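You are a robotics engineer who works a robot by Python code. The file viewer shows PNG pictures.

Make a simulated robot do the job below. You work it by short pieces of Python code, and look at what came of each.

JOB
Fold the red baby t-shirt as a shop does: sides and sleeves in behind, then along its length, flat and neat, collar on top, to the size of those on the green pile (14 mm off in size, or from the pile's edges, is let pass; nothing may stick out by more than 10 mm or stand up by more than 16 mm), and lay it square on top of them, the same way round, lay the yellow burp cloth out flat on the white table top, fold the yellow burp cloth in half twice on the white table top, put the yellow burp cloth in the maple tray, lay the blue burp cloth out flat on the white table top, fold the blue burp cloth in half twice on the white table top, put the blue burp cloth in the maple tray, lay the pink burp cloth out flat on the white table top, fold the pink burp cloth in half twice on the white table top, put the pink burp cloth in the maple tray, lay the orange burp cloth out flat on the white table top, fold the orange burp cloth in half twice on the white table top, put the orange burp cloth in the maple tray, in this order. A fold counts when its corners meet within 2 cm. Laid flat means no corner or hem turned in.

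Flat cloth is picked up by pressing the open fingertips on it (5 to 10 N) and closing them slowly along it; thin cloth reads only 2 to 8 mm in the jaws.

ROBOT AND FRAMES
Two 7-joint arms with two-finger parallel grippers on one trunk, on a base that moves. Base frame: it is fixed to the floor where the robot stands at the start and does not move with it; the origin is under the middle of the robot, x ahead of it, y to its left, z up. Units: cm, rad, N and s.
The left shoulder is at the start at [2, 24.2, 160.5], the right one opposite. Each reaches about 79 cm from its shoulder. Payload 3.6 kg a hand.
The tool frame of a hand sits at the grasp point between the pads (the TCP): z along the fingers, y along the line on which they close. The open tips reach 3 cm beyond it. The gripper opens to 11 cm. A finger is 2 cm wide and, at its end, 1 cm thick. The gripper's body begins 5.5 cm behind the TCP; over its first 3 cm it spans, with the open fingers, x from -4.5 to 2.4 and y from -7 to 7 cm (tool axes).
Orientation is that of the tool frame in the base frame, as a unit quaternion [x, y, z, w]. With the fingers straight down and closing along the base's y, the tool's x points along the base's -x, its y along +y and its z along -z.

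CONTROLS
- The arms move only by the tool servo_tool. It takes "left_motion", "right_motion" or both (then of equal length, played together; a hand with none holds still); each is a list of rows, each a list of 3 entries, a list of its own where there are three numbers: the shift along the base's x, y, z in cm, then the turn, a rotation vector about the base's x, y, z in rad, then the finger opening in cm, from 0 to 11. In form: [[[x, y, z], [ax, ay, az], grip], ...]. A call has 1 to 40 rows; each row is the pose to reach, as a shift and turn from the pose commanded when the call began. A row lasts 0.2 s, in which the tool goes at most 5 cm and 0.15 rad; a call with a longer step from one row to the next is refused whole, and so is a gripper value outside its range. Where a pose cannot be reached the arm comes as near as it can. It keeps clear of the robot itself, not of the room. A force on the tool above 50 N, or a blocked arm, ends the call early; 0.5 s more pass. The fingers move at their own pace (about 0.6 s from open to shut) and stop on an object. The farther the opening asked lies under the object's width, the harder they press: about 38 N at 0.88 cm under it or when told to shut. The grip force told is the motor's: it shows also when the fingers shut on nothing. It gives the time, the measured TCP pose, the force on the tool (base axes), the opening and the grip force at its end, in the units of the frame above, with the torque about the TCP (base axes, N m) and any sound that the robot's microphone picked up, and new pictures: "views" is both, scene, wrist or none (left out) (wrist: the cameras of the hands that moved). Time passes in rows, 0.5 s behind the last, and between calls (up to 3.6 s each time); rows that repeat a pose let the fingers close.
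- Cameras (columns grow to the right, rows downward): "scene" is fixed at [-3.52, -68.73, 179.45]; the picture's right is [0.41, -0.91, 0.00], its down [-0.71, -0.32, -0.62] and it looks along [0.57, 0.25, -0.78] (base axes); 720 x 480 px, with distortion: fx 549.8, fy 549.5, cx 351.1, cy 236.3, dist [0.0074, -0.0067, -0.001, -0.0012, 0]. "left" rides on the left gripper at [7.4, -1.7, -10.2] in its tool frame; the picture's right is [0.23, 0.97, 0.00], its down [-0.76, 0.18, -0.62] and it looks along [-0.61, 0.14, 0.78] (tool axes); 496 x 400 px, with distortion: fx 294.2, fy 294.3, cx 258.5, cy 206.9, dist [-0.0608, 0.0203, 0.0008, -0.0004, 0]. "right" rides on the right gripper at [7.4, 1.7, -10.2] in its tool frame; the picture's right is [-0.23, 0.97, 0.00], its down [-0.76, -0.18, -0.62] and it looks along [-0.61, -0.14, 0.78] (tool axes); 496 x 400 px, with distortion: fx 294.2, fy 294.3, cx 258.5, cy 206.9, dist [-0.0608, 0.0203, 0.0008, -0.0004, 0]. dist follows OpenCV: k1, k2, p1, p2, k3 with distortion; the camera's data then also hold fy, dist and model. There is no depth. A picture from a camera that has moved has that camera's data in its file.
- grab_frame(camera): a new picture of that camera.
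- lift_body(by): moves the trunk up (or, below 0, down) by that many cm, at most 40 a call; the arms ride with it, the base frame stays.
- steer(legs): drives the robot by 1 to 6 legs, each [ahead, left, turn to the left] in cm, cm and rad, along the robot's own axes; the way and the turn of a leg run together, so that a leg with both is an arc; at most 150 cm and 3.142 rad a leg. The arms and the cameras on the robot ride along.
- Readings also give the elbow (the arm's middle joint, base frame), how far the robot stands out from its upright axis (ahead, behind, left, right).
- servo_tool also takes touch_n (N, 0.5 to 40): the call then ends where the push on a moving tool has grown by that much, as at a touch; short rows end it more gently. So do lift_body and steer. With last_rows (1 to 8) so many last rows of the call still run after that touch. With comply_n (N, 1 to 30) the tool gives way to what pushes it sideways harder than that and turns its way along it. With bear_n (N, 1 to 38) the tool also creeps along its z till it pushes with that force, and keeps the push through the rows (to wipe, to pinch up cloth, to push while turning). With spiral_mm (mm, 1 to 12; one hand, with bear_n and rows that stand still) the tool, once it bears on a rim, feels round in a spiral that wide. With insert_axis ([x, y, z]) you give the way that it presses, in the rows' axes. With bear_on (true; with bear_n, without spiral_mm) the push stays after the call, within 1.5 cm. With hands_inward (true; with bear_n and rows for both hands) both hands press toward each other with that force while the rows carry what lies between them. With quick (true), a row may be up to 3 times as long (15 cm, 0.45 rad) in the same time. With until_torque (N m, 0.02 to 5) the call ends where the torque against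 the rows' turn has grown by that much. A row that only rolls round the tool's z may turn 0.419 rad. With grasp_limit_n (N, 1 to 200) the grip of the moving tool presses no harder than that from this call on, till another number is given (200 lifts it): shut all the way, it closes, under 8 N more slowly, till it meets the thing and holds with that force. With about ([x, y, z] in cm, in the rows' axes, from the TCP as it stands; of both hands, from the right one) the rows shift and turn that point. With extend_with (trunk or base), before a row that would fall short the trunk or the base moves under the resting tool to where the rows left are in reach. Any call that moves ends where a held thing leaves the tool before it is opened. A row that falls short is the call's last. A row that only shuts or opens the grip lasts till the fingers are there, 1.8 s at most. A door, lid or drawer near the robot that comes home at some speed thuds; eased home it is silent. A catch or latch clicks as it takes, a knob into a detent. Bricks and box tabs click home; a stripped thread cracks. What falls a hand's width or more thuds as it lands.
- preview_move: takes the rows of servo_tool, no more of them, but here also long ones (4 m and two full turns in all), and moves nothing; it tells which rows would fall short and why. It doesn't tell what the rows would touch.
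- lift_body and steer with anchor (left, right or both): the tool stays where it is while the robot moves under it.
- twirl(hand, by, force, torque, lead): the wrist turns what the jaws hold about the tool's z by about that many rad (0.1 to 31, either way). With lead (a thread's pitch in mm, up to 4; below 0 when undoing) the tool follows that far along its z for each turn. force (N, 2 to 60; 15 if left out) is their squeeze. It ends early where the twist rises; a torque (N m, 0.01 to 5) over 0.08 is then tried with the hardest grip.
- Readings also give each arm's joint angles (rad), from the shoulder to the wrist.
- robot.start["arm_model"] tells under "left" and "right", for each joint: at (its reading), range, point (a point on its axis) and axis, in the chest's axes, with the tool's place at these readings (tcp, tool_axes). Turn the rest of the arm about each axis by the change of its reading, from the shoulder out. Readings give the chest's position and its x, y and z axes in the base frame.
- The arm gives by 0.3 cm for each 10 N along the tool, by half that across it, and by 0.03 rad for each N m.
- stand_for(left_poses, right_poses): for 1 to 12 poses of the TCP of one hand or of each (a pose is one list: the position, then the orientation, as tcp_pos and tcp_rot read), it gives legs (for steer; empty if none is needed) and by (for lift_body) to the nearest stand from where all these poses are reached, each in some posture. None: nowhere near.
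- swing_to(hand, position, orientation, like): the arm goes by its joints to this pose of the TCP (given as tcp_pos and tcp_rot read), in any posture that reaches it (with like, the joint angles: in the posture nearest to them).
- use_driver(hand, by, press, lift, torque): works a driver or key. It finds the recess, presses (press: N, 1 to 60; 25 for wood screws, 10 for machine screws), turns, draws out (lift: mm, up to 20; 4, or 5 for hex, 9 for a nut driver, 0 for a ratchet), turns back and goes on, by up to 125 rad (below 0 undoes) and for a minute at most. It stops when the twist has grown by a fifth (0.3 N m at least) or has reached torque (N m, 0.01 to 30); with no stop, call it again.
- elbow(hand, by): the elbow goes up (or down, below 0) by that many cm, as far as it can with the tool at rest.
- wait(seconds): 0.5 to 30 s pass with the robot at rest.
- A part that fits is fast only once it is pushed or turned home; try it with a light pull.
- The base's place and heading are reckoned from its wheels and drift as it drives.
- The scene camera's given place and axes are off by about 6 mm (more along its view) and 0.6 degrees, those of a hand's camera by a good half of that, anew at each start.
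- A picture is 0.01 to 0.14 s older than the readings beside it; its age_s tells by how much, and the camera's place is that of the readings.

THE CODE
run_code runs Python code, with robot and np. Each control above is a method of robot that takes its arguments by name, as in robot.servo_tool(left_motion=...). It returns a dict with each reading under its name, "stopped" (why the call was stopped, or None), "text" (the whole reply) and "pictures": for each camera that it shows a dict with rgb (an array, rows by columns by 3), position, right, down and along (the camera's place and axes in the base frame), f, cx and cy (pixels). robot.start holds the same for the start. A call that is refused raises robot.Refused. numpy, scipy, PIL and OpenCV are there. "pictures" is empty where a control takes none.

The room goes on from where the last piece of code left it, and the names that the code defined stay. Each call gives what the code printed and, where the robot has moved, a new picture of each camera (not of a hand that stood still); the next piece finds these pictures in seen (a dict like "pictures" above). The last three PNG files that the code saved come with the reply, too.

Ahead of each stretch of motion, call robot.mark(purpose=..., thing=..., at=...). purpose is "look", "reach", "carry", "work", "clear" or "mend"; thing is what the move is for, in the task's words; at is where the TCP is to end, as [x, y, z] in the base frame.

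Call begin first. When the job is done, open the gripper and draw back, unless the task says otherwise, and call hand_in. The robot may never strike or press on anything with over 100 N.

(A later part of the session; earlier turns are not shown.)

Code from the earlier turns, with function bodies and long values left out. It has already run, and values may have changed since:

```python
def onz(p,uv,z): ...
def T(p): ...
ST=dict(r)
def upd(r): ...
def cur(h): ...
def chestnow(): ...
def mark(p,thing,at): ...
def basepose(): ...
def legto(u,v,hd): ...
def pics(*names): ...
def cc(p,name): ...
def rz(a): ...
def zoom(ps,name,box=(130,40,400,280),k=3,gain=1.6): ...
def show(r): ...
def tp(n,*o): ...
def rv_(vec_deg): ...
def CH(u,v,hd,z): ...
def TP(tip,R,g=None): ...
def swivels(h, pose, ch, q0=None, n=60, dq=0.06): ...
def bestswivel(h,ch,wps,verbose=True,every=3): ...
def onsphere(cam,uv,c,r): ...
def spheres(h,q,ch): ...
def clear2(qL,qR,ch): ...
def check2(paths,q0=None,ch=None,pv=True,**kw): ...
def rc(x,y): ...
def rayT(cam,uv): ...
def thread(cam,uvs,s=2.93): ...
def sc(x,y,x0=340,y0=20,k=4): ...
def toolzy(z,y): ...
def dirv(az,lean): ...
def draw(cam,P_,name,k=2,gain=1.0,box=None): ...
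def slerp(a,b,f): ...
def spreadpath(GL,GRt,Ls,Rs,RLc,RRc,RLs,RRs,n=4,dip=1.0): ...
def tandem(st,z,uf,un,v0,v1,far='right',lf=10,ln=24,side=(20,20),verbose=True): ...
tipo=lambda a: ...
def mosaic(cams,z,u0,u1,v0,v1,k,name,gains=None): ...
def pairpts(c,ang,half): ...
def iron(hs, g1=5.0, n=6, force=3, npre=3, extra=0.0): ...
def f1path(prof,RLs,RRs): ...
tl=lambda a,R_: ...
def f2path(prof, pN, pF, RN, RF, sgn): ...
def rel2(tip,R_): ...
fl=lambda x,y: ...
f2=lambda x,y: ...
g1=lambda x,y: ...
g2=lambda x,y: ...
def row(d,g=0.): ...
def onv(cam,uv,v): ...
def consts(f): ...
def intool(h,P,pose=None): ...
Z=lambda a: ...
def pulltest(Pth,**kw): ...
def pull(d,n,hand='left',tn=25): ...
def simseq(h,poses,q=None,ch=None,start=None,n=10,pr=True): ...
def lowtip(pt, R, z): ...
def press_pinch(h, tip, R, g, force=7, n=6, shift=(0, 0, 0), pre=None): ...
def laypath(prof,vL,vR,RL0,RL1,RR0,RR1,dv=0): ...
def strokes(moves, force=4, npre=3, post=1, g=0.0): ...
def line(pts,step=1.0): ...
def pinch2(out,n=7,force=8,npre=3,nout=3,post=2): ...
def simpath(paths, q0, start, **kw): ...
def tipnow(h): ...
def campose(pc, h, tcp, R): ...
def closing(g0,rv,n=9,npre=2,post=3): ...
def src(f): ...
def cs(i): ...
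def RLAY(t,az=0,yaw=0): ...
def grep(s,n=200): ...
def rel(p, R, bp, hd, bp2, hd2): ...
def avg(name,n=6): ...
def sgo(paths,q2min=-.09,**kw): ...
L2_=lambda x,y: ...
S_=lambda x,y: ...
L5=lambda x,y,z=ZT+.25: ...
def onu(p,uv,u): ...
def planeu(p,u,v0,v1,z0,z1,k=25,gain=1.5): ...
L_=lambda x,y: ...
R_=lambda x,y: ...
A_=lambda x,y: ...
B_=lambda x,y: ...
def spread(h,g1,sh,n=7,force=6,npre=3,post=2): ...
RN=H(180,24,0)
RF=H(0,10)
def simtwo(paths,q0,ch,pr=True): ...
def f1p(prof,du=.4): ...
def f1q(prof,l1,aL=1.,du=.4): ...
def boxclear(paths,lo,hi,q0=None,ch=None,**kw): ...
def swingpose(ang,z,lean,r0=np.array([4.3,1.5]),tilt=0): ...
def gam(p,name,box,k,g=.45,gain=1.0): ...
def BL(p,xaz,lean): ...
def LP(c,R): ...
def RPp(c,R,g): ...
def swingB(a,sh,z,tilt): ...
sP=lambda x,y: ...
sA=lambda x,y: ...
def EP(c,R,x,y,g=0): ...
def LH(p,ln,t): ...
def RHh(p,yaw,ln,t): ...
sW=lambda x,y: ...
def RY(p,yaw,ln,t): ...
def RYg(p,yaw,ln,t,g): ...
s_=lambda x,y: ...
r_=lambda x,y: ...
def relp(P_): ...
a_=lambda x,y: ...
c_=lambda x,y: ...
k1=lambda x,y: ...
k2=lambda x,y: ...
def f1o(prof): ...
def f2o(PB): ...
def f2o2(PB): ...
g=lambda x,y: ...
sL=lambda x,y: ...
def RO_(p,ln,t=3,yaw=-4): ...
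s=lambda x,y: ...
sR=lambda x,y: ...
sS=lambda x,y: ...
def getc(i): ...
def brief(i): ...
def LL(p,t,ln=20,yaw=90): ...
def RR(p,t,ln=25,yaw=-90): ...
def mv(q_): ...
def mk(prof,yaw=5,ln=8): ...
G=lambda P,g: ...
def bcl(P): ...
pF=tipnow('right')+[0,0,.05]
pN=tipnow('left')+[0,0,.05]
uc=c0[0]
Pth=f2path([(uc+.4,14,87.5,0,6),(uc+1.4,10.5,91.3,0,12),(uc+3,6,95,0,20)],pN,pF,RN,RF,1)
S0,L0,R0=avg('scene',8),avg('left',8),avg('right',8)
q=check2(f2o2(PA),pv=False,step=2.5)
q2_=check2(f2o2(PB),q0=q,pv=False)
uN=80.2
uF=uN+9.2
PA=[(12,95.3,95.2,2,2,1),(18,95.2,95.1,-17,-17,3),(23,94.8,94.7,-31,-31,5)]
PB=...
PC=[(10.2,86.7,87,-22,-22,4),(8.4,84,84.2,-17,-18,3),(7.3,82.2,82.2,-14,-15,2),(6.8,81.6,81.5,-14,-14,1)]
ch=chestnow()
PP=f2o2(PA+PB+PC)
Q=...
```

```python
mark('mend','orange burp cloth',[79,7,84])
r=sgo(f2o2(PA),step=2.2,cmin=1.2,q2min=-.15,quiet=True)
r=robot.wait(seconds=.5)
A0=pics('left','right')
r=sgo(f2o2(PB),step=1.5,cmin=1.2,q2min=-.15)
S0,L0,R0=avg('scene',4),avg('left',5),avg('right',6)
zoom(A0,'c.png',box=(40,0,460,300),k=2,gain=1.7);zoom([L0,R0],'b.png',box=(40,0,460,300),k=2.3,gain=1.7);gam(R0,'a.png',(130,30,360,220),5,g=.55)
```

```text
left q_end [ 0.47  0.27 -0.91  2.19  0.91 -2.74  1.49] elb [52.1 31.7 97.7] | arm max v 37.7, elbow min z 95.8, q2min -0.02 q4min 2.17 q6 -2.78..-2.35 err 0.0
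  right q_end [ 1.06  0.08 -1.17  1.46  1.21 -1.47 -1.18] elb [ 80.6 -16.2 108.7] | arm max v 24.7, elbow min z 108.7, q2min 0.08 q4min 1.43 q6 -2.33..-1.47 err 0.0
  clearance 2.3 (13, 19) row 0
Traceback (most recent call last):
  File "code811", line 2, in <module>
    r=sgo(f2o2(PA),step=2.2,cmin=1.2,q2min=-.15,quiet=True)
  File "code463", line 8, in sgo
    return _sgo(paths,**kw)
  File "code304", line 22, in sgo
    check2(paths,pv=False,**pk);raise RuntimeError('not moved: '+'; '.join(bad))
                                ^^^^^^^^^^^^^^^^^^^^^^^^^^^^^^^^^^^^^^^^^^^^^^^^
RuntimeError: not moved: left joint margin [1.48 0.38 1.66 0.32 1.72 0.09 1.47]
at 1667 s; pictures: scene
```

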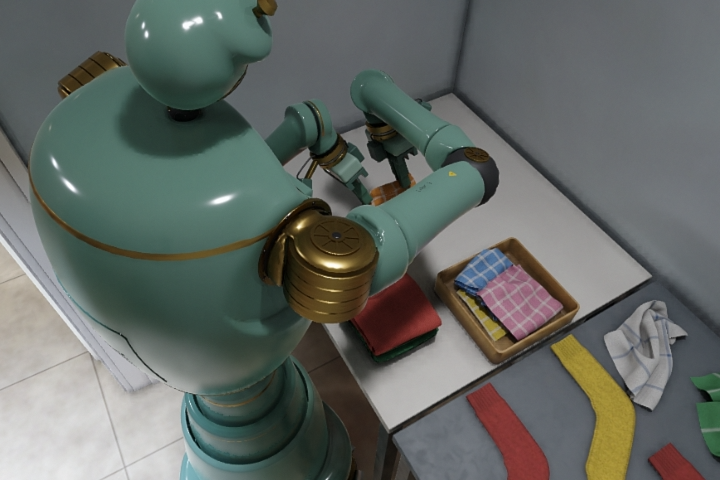

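```python
uN=82.2;uF=uN+9.2
PA=[(12,95.3,95.2,2,2,4),(17.5,95.2,95.1,-17,-17,6),(22,94.8,94.7,-31,-31,7)]
PB=[(20.8,93.0,93.2,-32,-32,7),(19.4,92.2,92.7,-32,-32,7),(17,92.0,92.4,-32,-32,7),(14.3,91.2,91.4,-30,-30,7),(11.6,89.3,89.5,-27,-27,6)]
PC=[(9.2,86.7,87,-22,-22,5),(7.4,84,84.2,-17,-18,3),(6.3,82.2,82.2,-14,-15,2),(5.8,81.6,81.5,-14,-14,1)]
r=sgo(f2o2(PA),step=2.2,cmin=1.2,q2min=-.15,quiet=True)
r=robot.wait(seconds=.5)
A0=pics('left','right')
r=sgo(f2o2(PB),step=1.5,cmin=1.2,q2min=-.15)
S0,L0,R0=avg('scene',4),avg('left',5),avg('right',6)
zoom(A0,'c.png',box=(40,0,460,300),k=2,gain=1.7);zoom([L0,R0],'b.png',box=(40,0,460,300),k=2.3,gain=1.7);gam(R0,'a.png',(130,30,360,220),5,g=.55)
```

```text
t=1672.8 stopped: None
  > stops so far: 4, the hardest at 51 N
  left [80.76 10.46 91.46] z [ 0.5   0.38 -0.78] F [ 0.7   0.39 -0.1 ] op 0.29 25.3 elb [54.02 24.78 97.16] q [ 0.48  0.04 -1.11  1.87  0.62 -2.46  1.49]
  right [90.83 10.16 91.82] z [ 0.17  0.45 -0.88] F [-0.2  0.1  0.7] op 0.43 27.9 elb [ 80.16 -26.22 106.56] q [ 0.94  0.39 -1.16  1.67  1.23 -1.43 -1.29]
at 1673 s; pictures: scene, right, left, c.png, b.png, a.png
```

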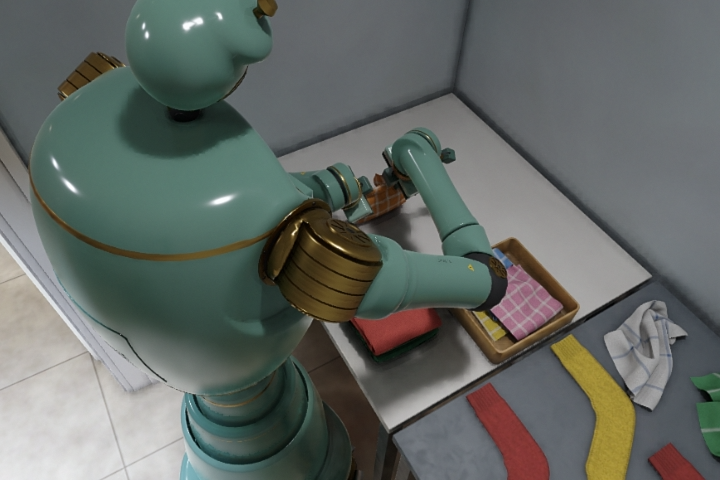

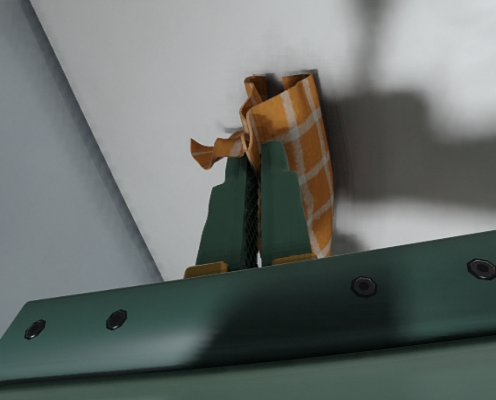

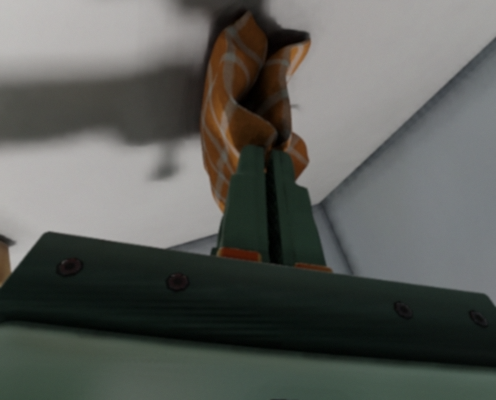

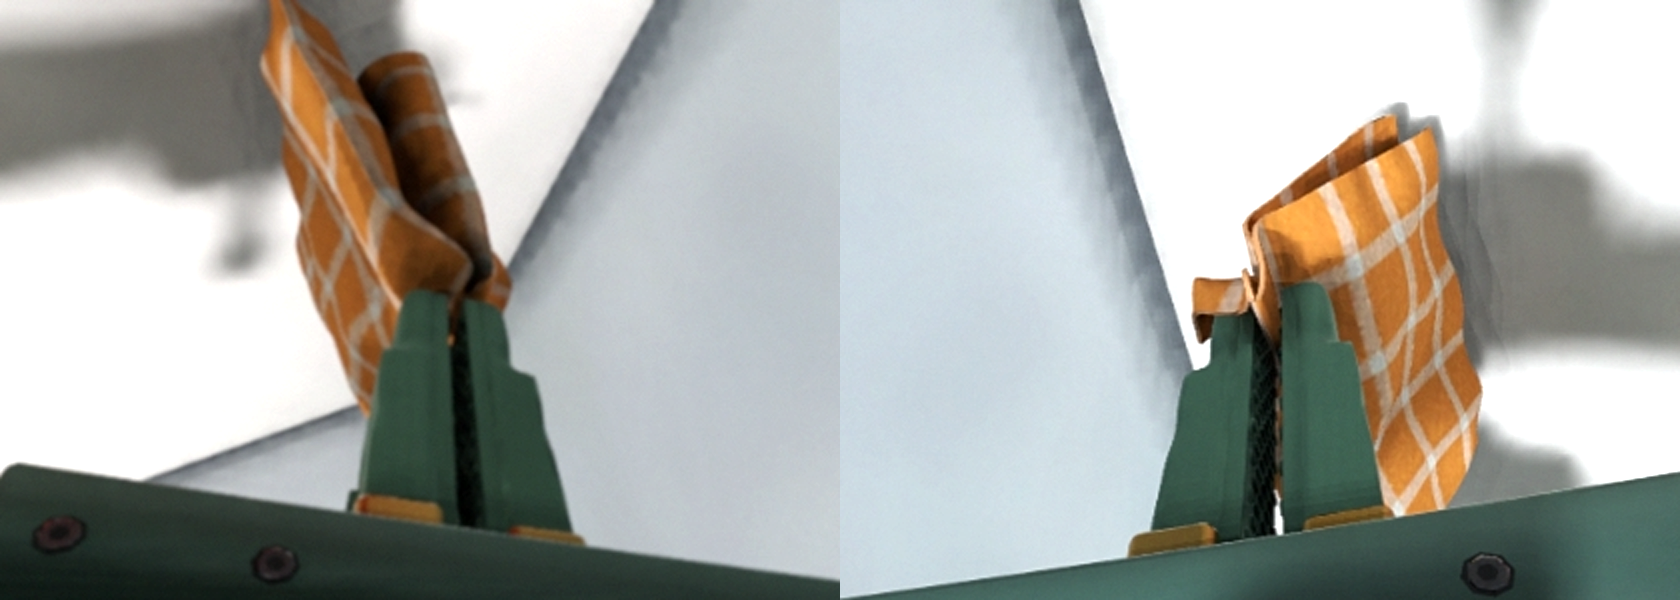

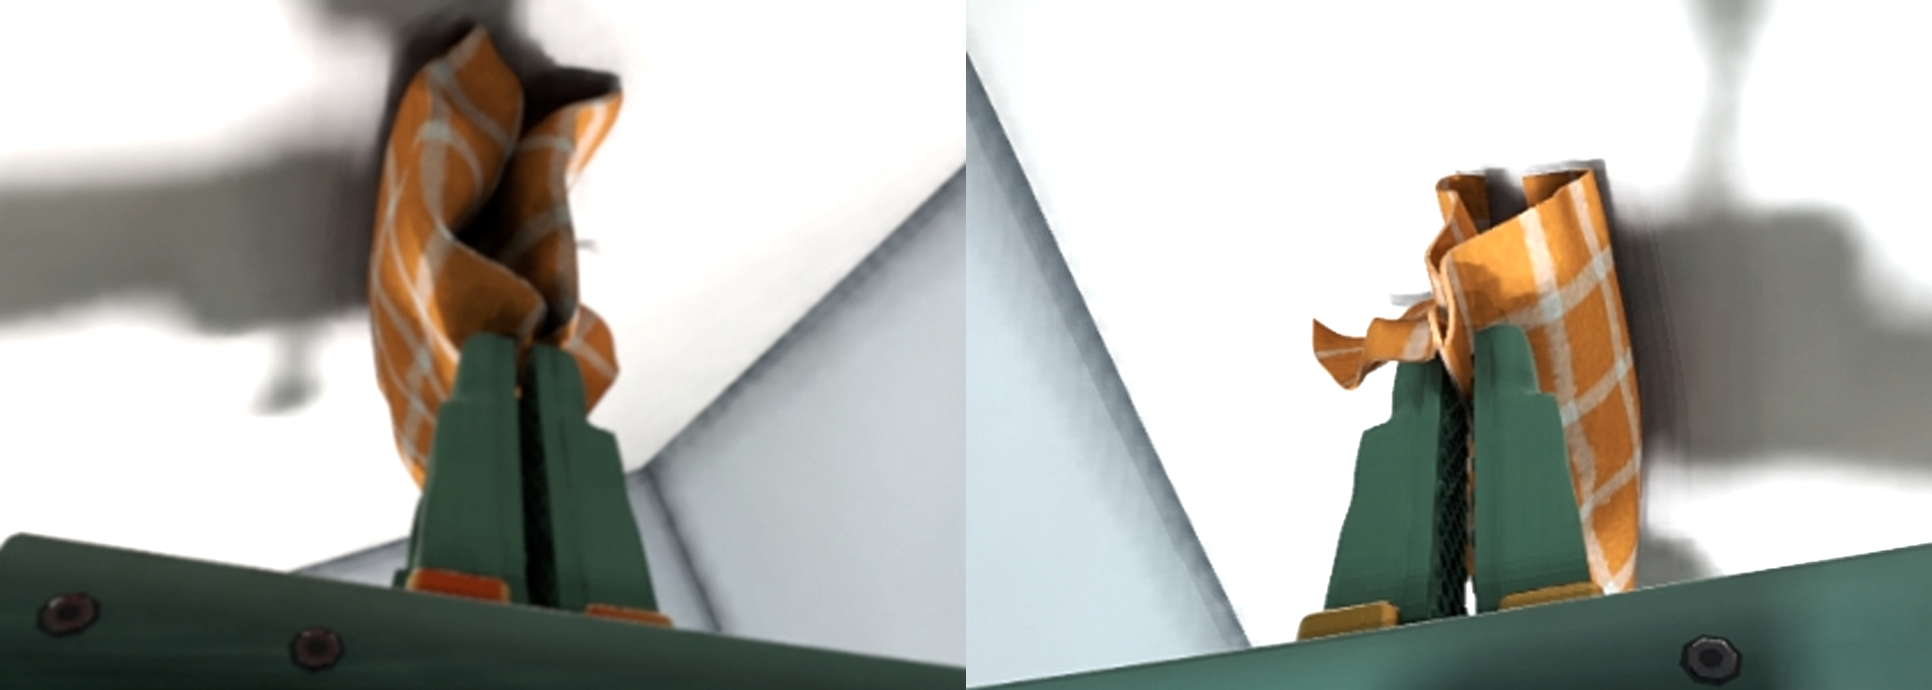

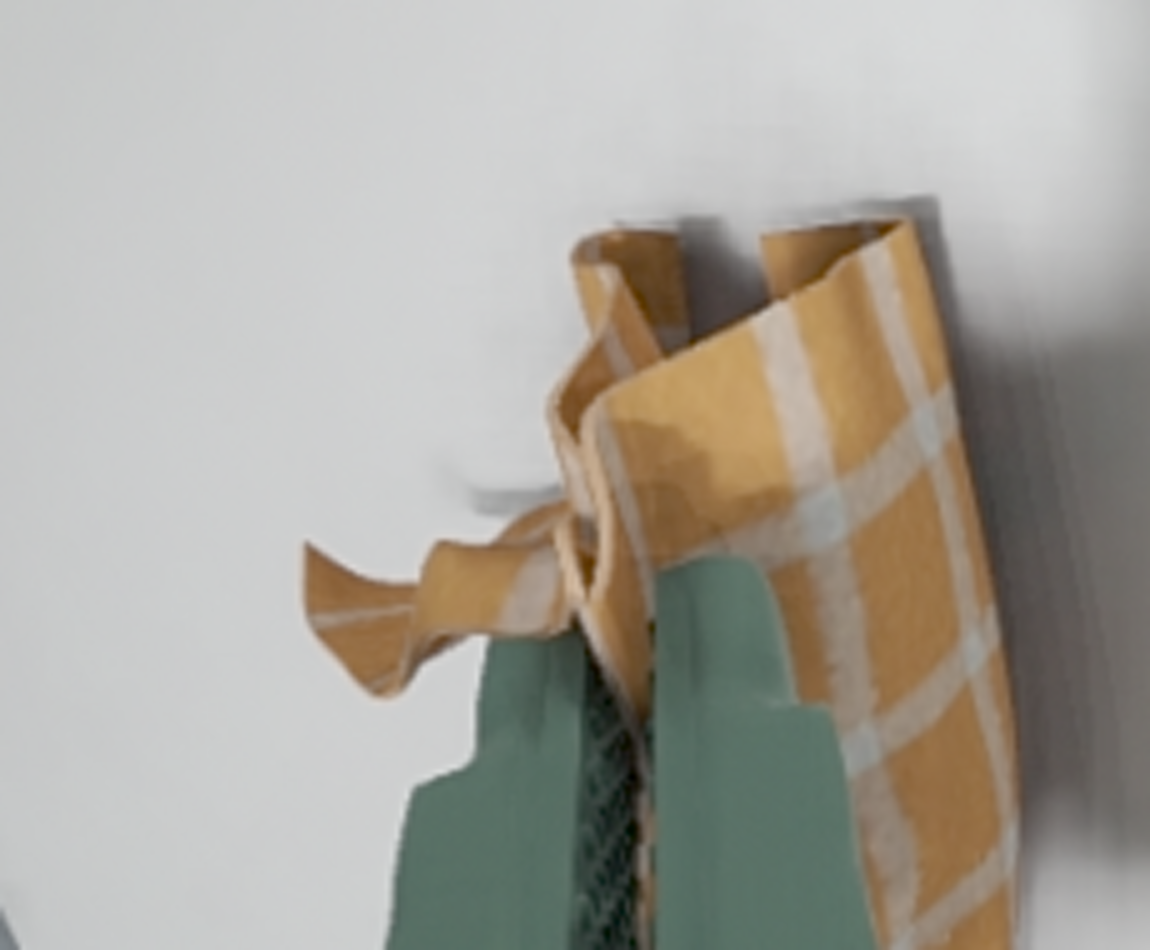

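```python
def PK(prof,sep=9.15):
    L=[];R_=[]
    for u_,v_,zn,zf,yaw,t,a,b in prof:
        d=rz(yaw).apply([sep/2,0,0]);Rw=rv_([0,0,yaw])*rv_([t,0,0])
        L.append(TP(np.array([u_,v_,zn])-d,Rw*tl(a,RN),0));R_.append(TP(np.array([u_,v_,zf])+d,Rw*tl(b,RF),0))
    return {'left':L,'right':R_}
print(PK([(86.8,11.6,89.3,89.5,0,27,6,0)])['left'][0][0],cur('left')[0],PK([(86.8,11.6,89.3,89.5,0,27,6,0)])['right'][0][0],cur('right')[0])
bp,hd=basepose();print(bp,hd)
lift=[(87.3,12.5,94,94,0,22,6,0),(90,11,99,99,-18,20,6,0),(94,7,102,102,-45,24,5,0),(97,3,102.5,102.5,-66,30,4,0)]
q=check2(PK(lift),step=2.2,pv=False)
for b2 in ((43.2,-2.4,-5.),(43.2,-2.4,-12.)):
    c2=CH(*b2,chestnow()[0][2]);print(b2)
    lay=[(104,-17,102,102,-90,36,4,0),(107,-22.4,100,100,-90,40,4,0),(102,-22.4,98,98,-90,36,4,0),(97,-22.4,94,94,-90,30,4,0),(91.3,-22.4,87.5,87.5,-90,20,3,0)]
    o=simtwo(PK(lay),q,c2)
```

```text
[80.72 10.42 91.61] [80.76 10.46 91.46] [90.85 10.26 92.13] [90.83 10.16 91.82]
[43.83 -2.22] 17.026730745065095
  left q_end [ 0.94  0.14 -0.92  1.78  1.1  -1.78  0.09] elb [ 64.2  31.3 106.2] | arm max v 37.6, elbow min z 97.0, q2min -0.00 q4min 1.78 q6 -2.60..-1.78 err 0.0
  right q_end [ 1.26  0.57 -1.23  1.93  1.47 -2.13  0.25] elb [ 84.5 -30.3 115.7] | arm max v 16.0, elbow min z 107.0, q2min 0.33 q4min 1.66 q6 -2.13..-1.46 err 0.0
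  clearance 3.0 (19, 13) row 13
(43.2, -2.4, -5.0)
   l [102.4 -11.  104.1] q [ 1.03  0.11 -0.89  1.44  1.   -1.44 -0.3 ] elb [ 77.  20. 109.] maxv 27.3 marg 0.52 q4min 1.44 err 0.0
   l [105.3 -16.4 102. ] q [ 1.09 -0.05 -0.94  1.12  0.84 -1.19 -0.41] elb [ 77.  15. 110.] maxv 26.8 marg 0.35 q4min 1.12 err 0.0
   l [100.4 -16.4 100.1] q [ 0.99 -0.01 -0.96  1.32  0.85 -1.33 -0.27] elb [ 75.  16. 107.] maxv 25.8 marg 0.35 q4min 1.14 err 0.0
   l [ 95.7 -16.4  96.3] q [ 0.88  0.01 -0.98  1.43  0.86 -1.41 -0.18] elb [ 73.  17. 105.] maxv 26.0 marg 0.39 q4min 1.33 err 0.0
   l [ 90.4 -16.5  90. ] q [ 0.76  0.01 -1.01  1.43  0.91 -1.44 -0.12] elb [ 71.  17. 102.] maxv 26.1 marg 0.41 q4min 1.43 err 0.0
   r [102.3 -21.1 104.4] q [ 1.26  0.42 -1.2   1.57  1.18 -1.86 -0.01] elb [ 73. -40. 115.] maxv -13.0 marg 0.62 q4min 1.57 err 0.0
   r [105.1 -26.5 102.3] q [ 1.22  0.51 -1.2   1.49  1.02 -1.6  -0.19] elb [ 71. -42. 115.] maxv -13.5 marg 0.83 q4min 1.49 err 0.0
   r [100.3 -26.5 100.4] q [ 1.17  0.59 -1.21  1.67  1.1  -1.72 -0.08] elb [ 69. -44. 114.] maxv -18.4 marg 0.84 q4min 1.51 err 0.0
   r [ 95.5 -26.5  96.6] q [ 1.1   0.64 -1.24  1.78  1.16 -1.79  0.  ] elb [ 68. -45. 112.] maxv -18.4 marg 0.73 q4min 1.68 err 0.0
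   r [ 90.3 -26.5  90.3] q [ 1.01  0.66 -1.29  1.8   1.23 -1.81  0.03] elb [ 66. -46. 110.] maxv -18.4 marg 0.72 q4min 1.78 err 0.0
   clear [np.float64(3.0), np.float64(3.0), np.float64(3.0), np.float64(3.0), np.float64(2.8)]
(43.2, -2.4, -12.0)
   l [102.4 -11.  104.1] q [ 0.97  0.27 -0.83  1.6   1.01 -1.51 -0.2 ] elb [ 79.  21. 108.] maxv 27.2 marg 0.56 q4min 1.60 err 0.0
   l [105.3 -16.4 102. ] q [ 1.02  0.11 -0.89  1.32  0.83 -1.29 -0.3 ] elb [ 79.  16. 108.] maxv 26.7 marg 0.52 q4min 1.32 err 0.0
   l [100.4 -16.4 100.1] q [ 0.93  0.14 -0.9   1.48  0.84 -1.42 -0.17] elb [ 77.  17. 106.] maxv 25.3 marg 0.52 q4min 1.34 err 0.0
   l [ 95.7 -16.4  96.3] q [ 0.83  0.15 -0.92  1.58  0.86 -1.48 -0.08] elb [ 75.  18. 104.] maxv 25.5 marg 0.54 q4min 1.50 err 0.0
   l [ 90.4 -16.5  90. ] q [ 0.71  0.14 -0.96  1.57  0.9  -1.49 -0.02] elb [ 73.  18. 101.] maxv 25.6 marg 0.54 q4min 1.57 err 0.0
   r [102.3 -21.1 104.4] q [ 1.3   0.24 -1.23  1.41  1.14 -1.77 -0.12] elb [ 71. -38. 116.] maxv -13.0 marg 0.63 q4min 1.41 err 0.0
   r [105.1 -26.5 102.3] q [ 1.27  0.31 -1.23  1.32  1.   -1.52 -0.29] elb [ 69. -40. 115.] maxv -13.5 marg 0.65 q4min 1.32 err 0.0
   r [100.3 -26.5 100.4] q [ 1.21  0.41 -1.24  1.52  1.07 -1.66 -0.18] elb [ 68. -42. 114.] maxv -18.4 marg 0.73 q4min 1.34 err 0.0
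   r [ 95.5 -26.5  96.6] q [ 1.14  0.47 -1.27  1.64  1.14 -1.75 -0.1 ] elb [ 66. -44. 112.] maxv -18.4 marg 0.81 q4min 1.53 err 0.0
   r [ 90.3 -26.5  90.3] q [ 1.05  0.49 -1.32  1.66  1.22 -1.79 -0.07] elb [ 64. -44. 110.] maxv -18.4 marg 0.85 q4min 1.65 err 0.0
   clear [np.float64(3.0), np.float64(3.0), np.float64(3.0), np.float64(3.0), np.float64(2.8)]
at 1673 s; pictures: none, as the robot has not moved
```

```python
b2=(43.2,-2.4,-8.)
lift=[(87.3,12.5,94,94,0,22,6,0),(90,11,99,99,-18,20,6,0),(95,7,103,103,-45,24,5,0),(101,2,104,104,-65,30,4,0)]
mark('carry','orange burp cloth',[90.3,-26.5,90.3])
r=sgo(PK(lift),step=2.2,astep=.1,cmin=1.2,q2min=-.15,quiet=True)
r=upd(robot.steer(legs=[legto(*b2)]));show(r);print(basepose(),tipnow('left').round(1),tipnow('right').round(1))
S0,L0,R0=avg('scene',8),avg('left',6),avg('right',8)
zoom([L0,R0],'b.png',box=(0,0,496,300),k=2,gain=1.6);zoom([S0],'c.png',box=(420,150,620,370),k=5,gain=1.6)
```

```text
t=1679.0 stopped: None
  > stops so far: 4, the hardest at 51 N
  left [ 95.61 -16.54 106.52] z [ 0.45 -0.46 -0.76] F [-0.4 -0.3  0.3] op 0.29 24.5 elb [ 76.55  16.09 108.29] q [ 1.02  0.04 -0.89  1.6   1.08 -1.75  0.03]
  right [ 95.52 -26.43 106.75] z [ 0.49 -0.17 -0.85] F [0.38 0.16 0.3 ] op 0.42 27.7 elb [ 68.53 -45.33 116.51] q [ 1.29  0.58 -1.17  1.81  1.47 -2.06  0.07]
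(array([43.04, -2.45]), np.float64(-7.381271327507974)) [ 97.  -17.9 104.2] [ 97.  -26.9 104.2]
at 1679 s; pictures: scene, right, left, b.png, c.png
```

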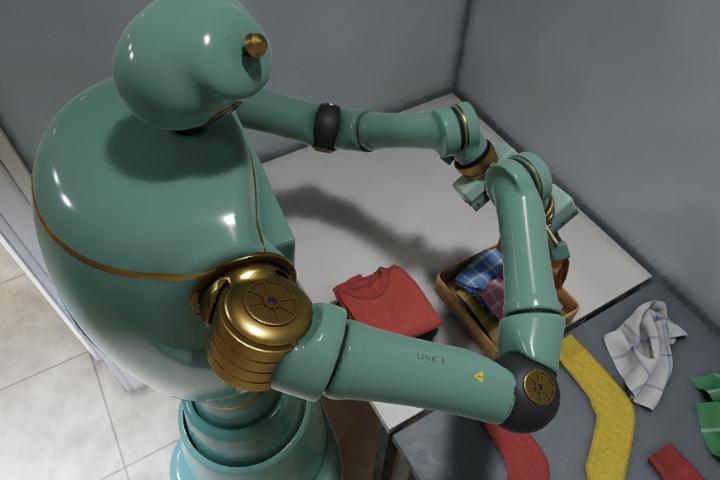

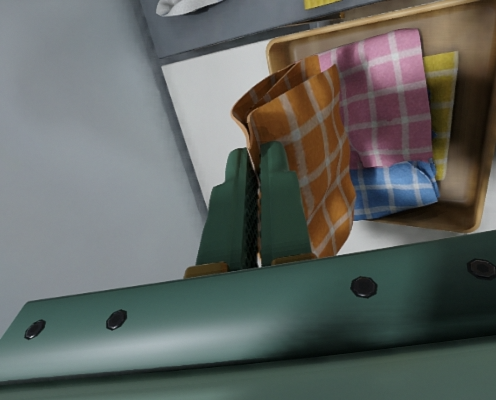

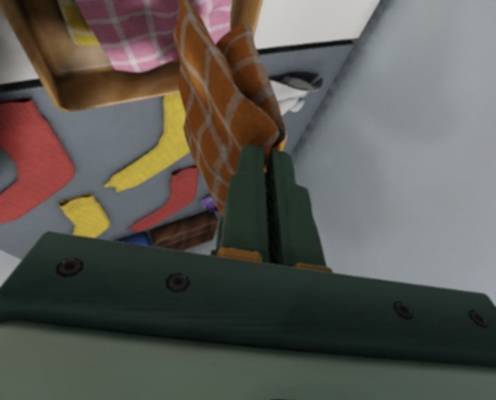

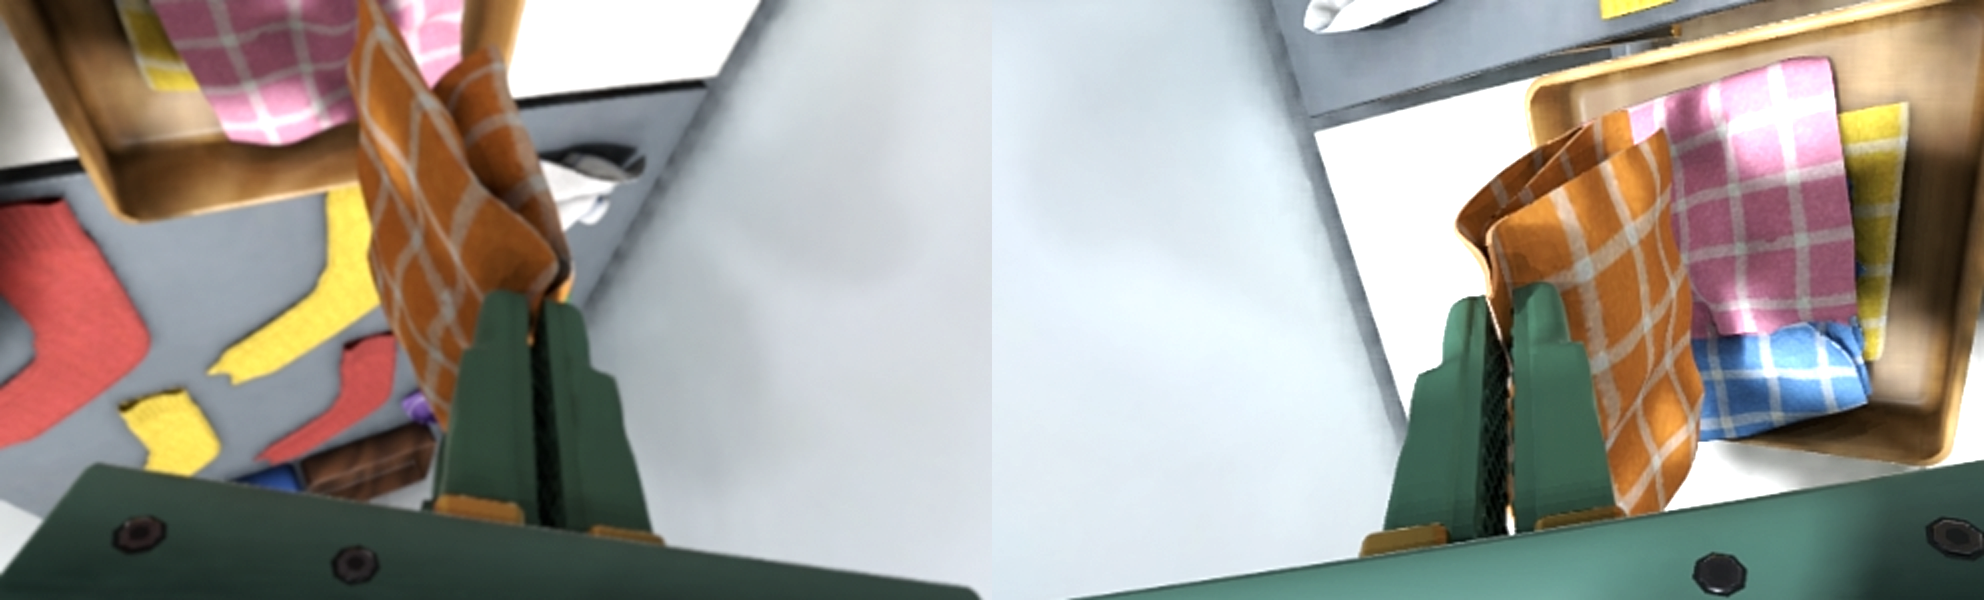

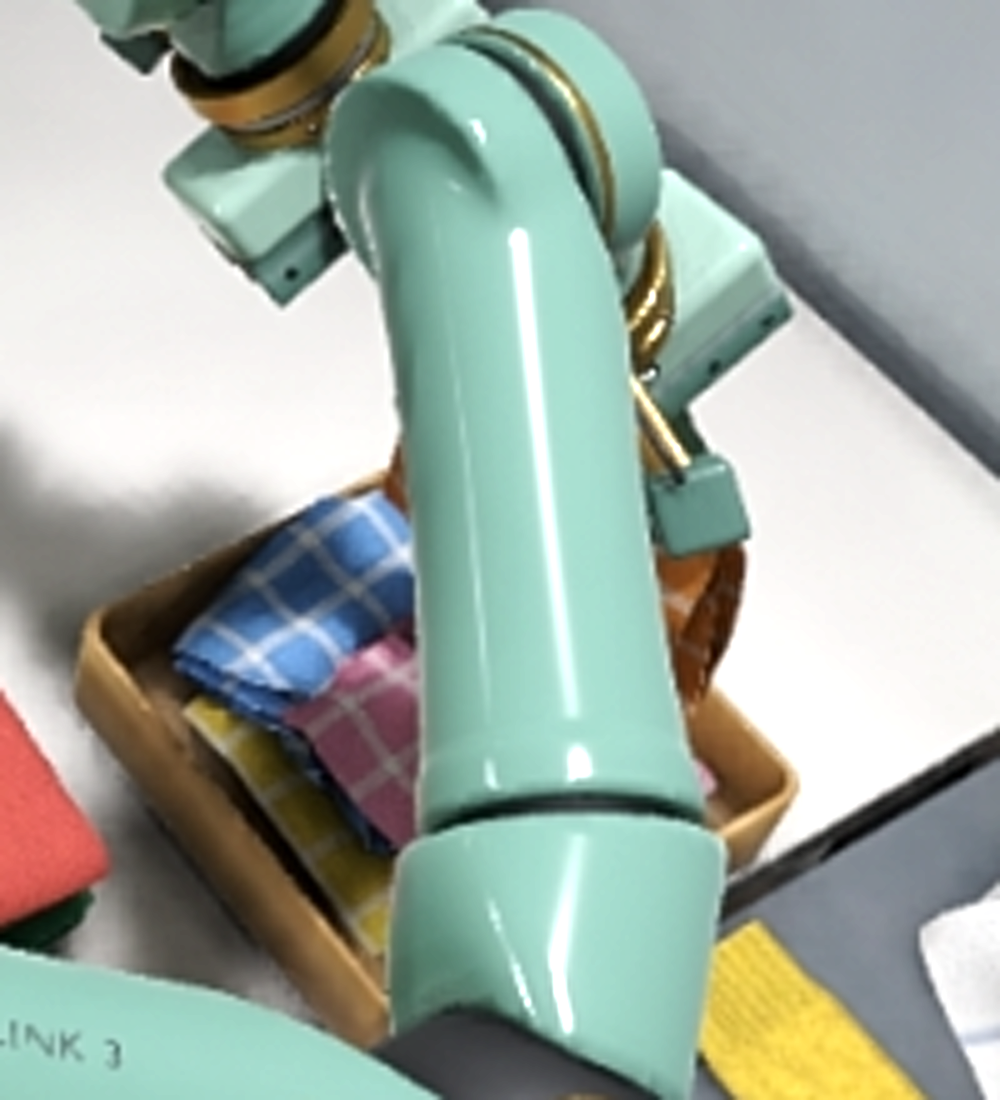

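```python
pr,pl=cc(R0,'right'),cc(L0,'left')
import pickle
Sold=ps_tray if 'ps_tray' in globals() else None
print(T(pr['position']),T(pl['position']))
gam(R0,'a.png',(215,30,375,170),7,g=.6)
mosaic([pr,pl,cc(S0,'scene')],85,84,109,-35,-9,24,'m.png',gains=[1.4,1.9,1.5])
tp('lower tube tip',(pl,(186,0)),(pr,(338,255)))
for n_,uv in(('pink NR',(419,29)),('pink X1',(402,52)),('pink X2',(368,59)),('pink X3',(403,86)),('pink X4',(371,93)),('pink X5',(404,120)),('blue X',(391,190))):
    print(n_,[T(onz(pr,uv,z))[:2].round(1) for z in (84,86)])
```

```text
[ 88.69 -31.77 115.45] [ 90.92  -5.3  110.31]
lower tube tip [ 96.25 -14.76  96.16] [0.51, 0.51]
pink NR [array([ 92.3, -30.6]), array([ 92. , -30.7])]
pink X1 [array([ 93.6, -29. ]), array([ 93.3, -29.2])]
pink X2 [array([ 96.6, -28.9]), array([ 96.1, -29.1])]
pink X3 [array([ 93.5, -26. ]), array([ 93.2, -26.4])]
pink X4 [array([ 96.5, -25.7]), array([ 96. , -26.1])]
pink X5 [array([ 93.4, -22.8]), array([ 93.1, -23.4])]
blue X [array([ 94.7, -14.9]), array([ 94.3, -16. ])]
at 1679 s; pictures: a.png, m.png
```

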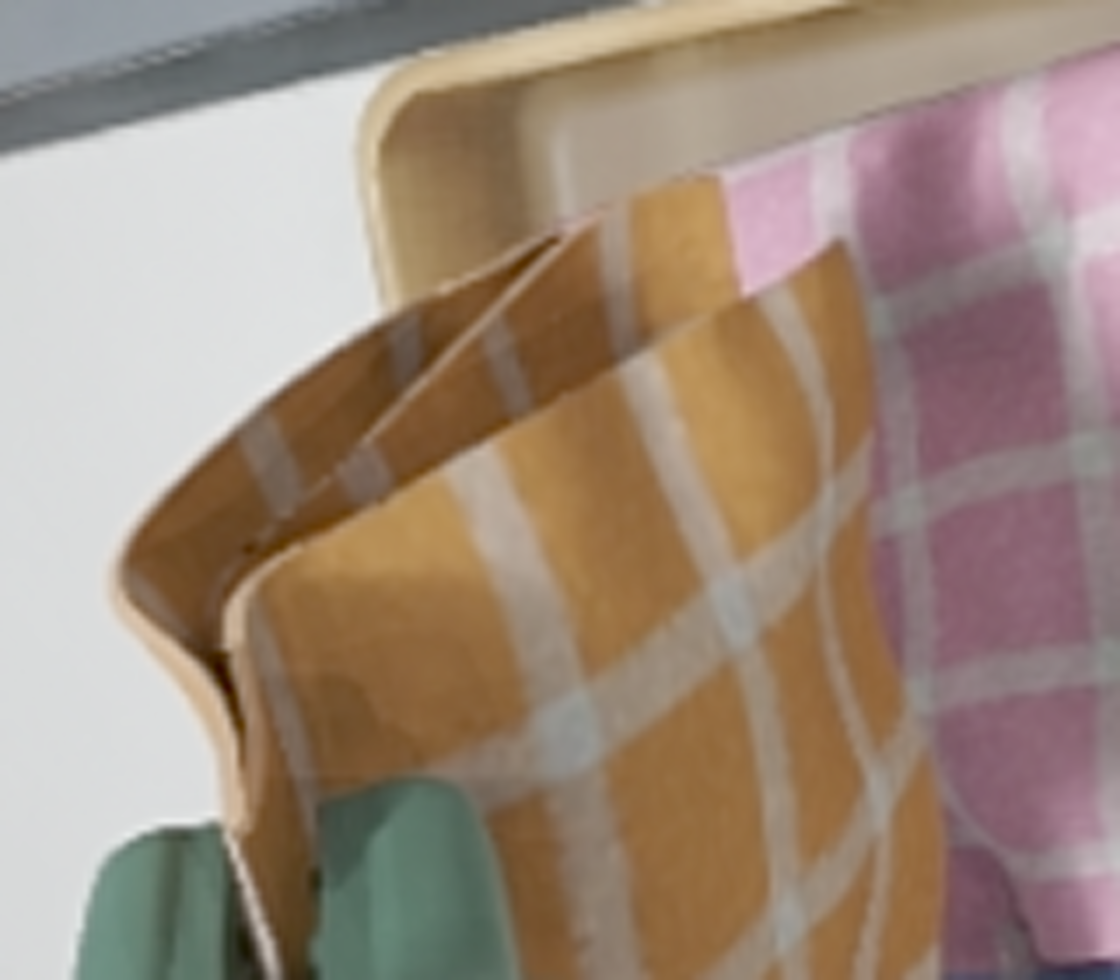

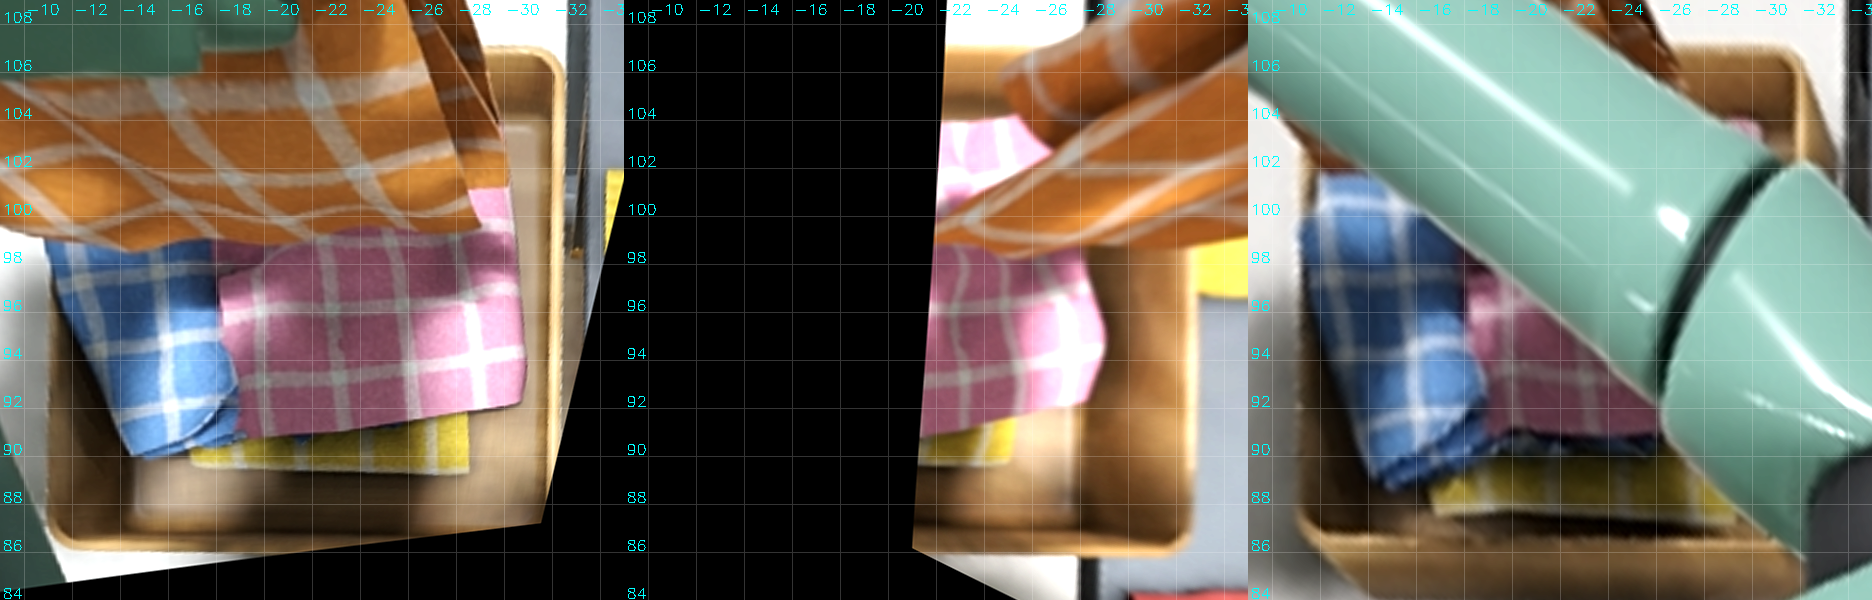

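```python
vc=-21.6
P1=[(103,-22,102.5,102.5,-90,36,4,0),(108.5,vc,100,100,-90,41,3,0),(108.5,vc,96.8,96.8,-90,42,3,0),(105.5,vc,96.7,96.7,-90,41,3,0),(102.8,vc,96.7,96.7,-90,40,3,0)]
check2(PK(P1),step=1.8,pv=False)
r=sgo(PK(P1),step=[2.4,2.2,1.6,1.4,1.3],cmin=1.2,q2min=-.15)
L0,R0=avg('left',6),avg('right',8)
zoom([L0,R0],'b.png',box=(0,0,496,300),k=2,gain=1.6);gam(R0,'a.png',(170,10,400,200),5.5,g=.6)
```

```text
left q_end [ 0.94  0.06 -0.95  1.39  0.74 -1.29 -0.26] elb [ 75.3  17.1 106. ] | arm max v 25.6, elbow min z 106.0, q2min 0.01 q4min 1.11 q6 -1.72..-1.09 err 0.0
  right q_end [ 1.13  0.49 -1.21  1.6   0.95 -1.64 -0.11] elb [ 68.3 -42.7 111.8] | arm max v -17.6, elbow min z 111.8, q2min 0.37 q4min 1.32 q6 -2.03..-1.45 err 0.0
  clearance 2.8 (19, 13) row 10
t=1682.4 stopped: None
  > stops so far: 4, the hardest at 51 N
  left [101.15 -15.61  98.7 ] z [ 0.58 -0.45 -0.68] F [-0.08 -0.06 -0.4 ] op 0.29 24.5 elb [ 75.36  17.26 105.64] q [ 0.94  0.07 -0.95  1.39  0.74 -1.29 -0.26]
  right [100.93 -25.54  98.92] z [ 0.64 -0.17 -0.75] F [-0.4  0.2  0.3] op 0.42 27.2 elb [ 67.9  -42.56 111.24] q [ 1.13  0.49 -1.2   1.6   0.94 -1.64 -0.11]
at 1683 s; pictures: scene, right, left, b.png, a.png
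```

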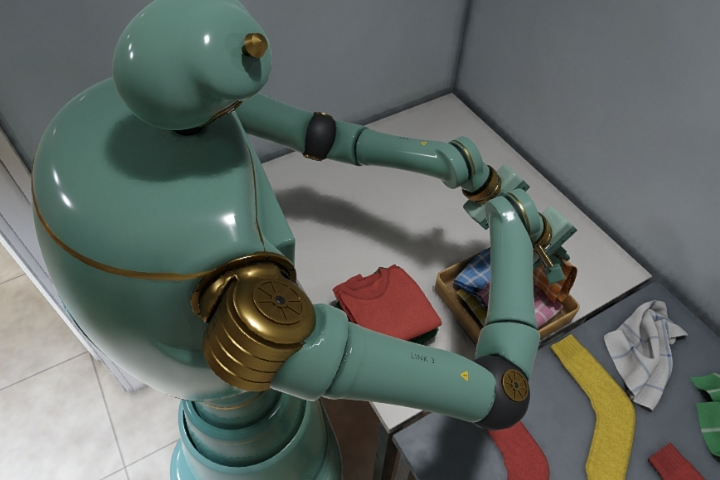

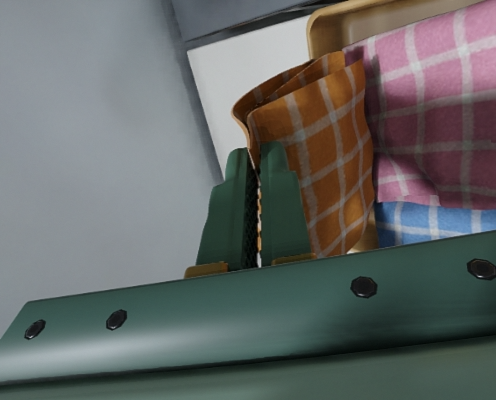

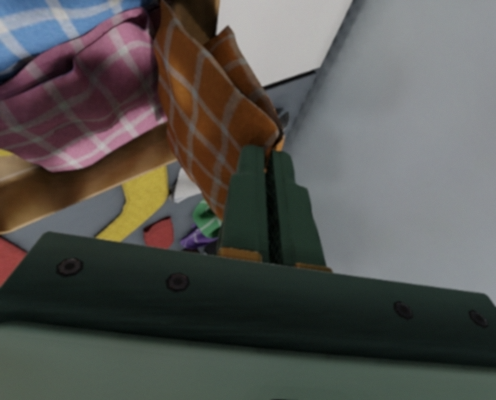

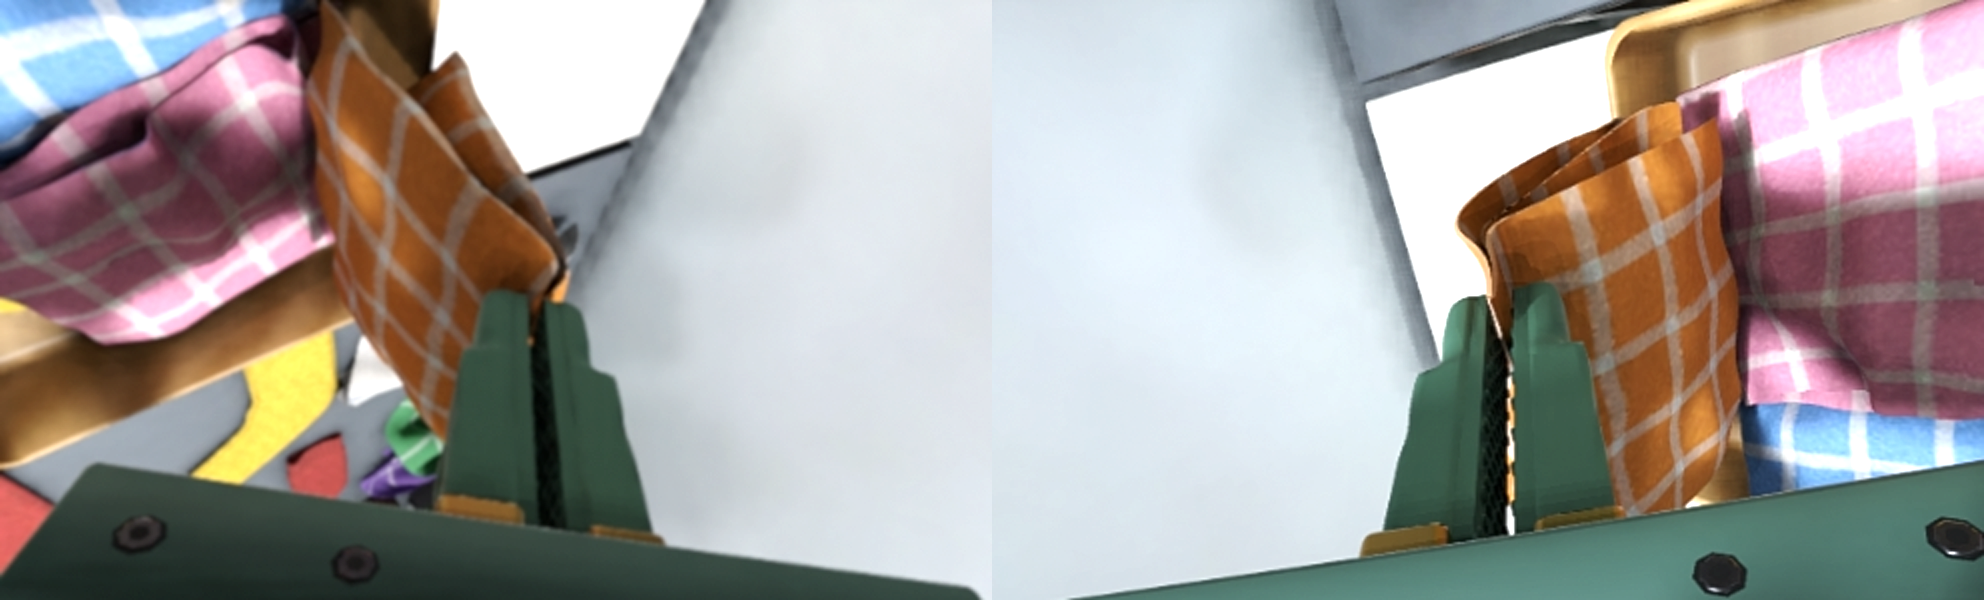

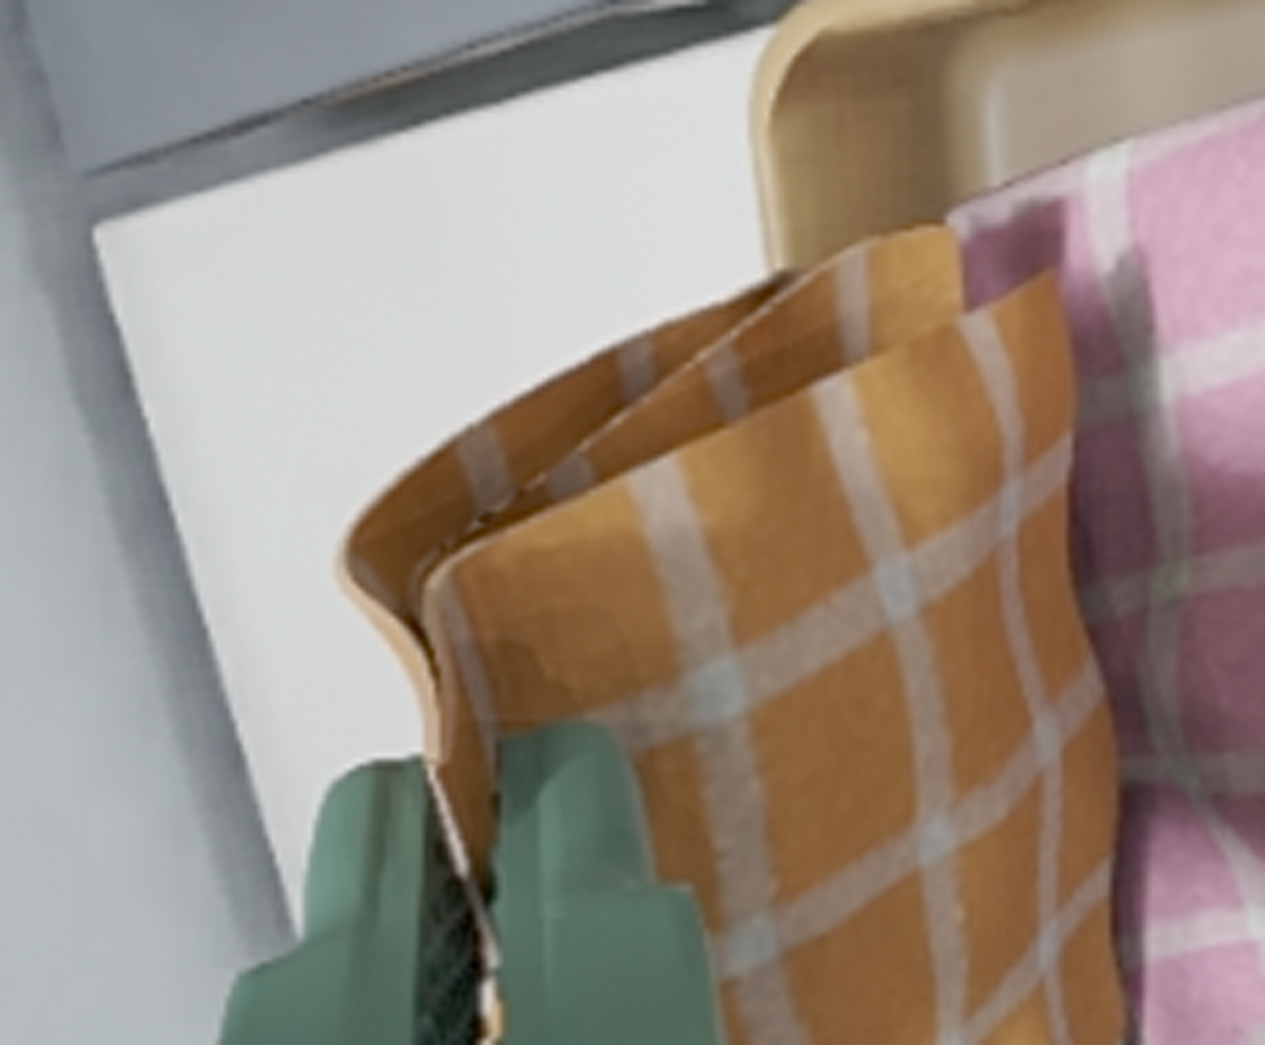

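```python
P2=[(102.6,vc,96.1,96.1,-90,40,3,0),(101.4,vc,95.6,95.6,-90,40,3,0),(99.6,vc,95.1,95.1,-90,39,3,0)]
r=sgo(PK(P2),step=.7,cmin=1.2,q2min=-.15,quiet=True)
L0,R0=avg('left',6),avg('right',8)
zoom([L0,R0],'b.png',box=(0,0,496,300),k=2,gain=1.6);gam(R0,'a.png',(170,10,400,200),5.5,g=.6)
```

```text
at 1685 s; pictures: scene, right, left, b.png, a.png
```

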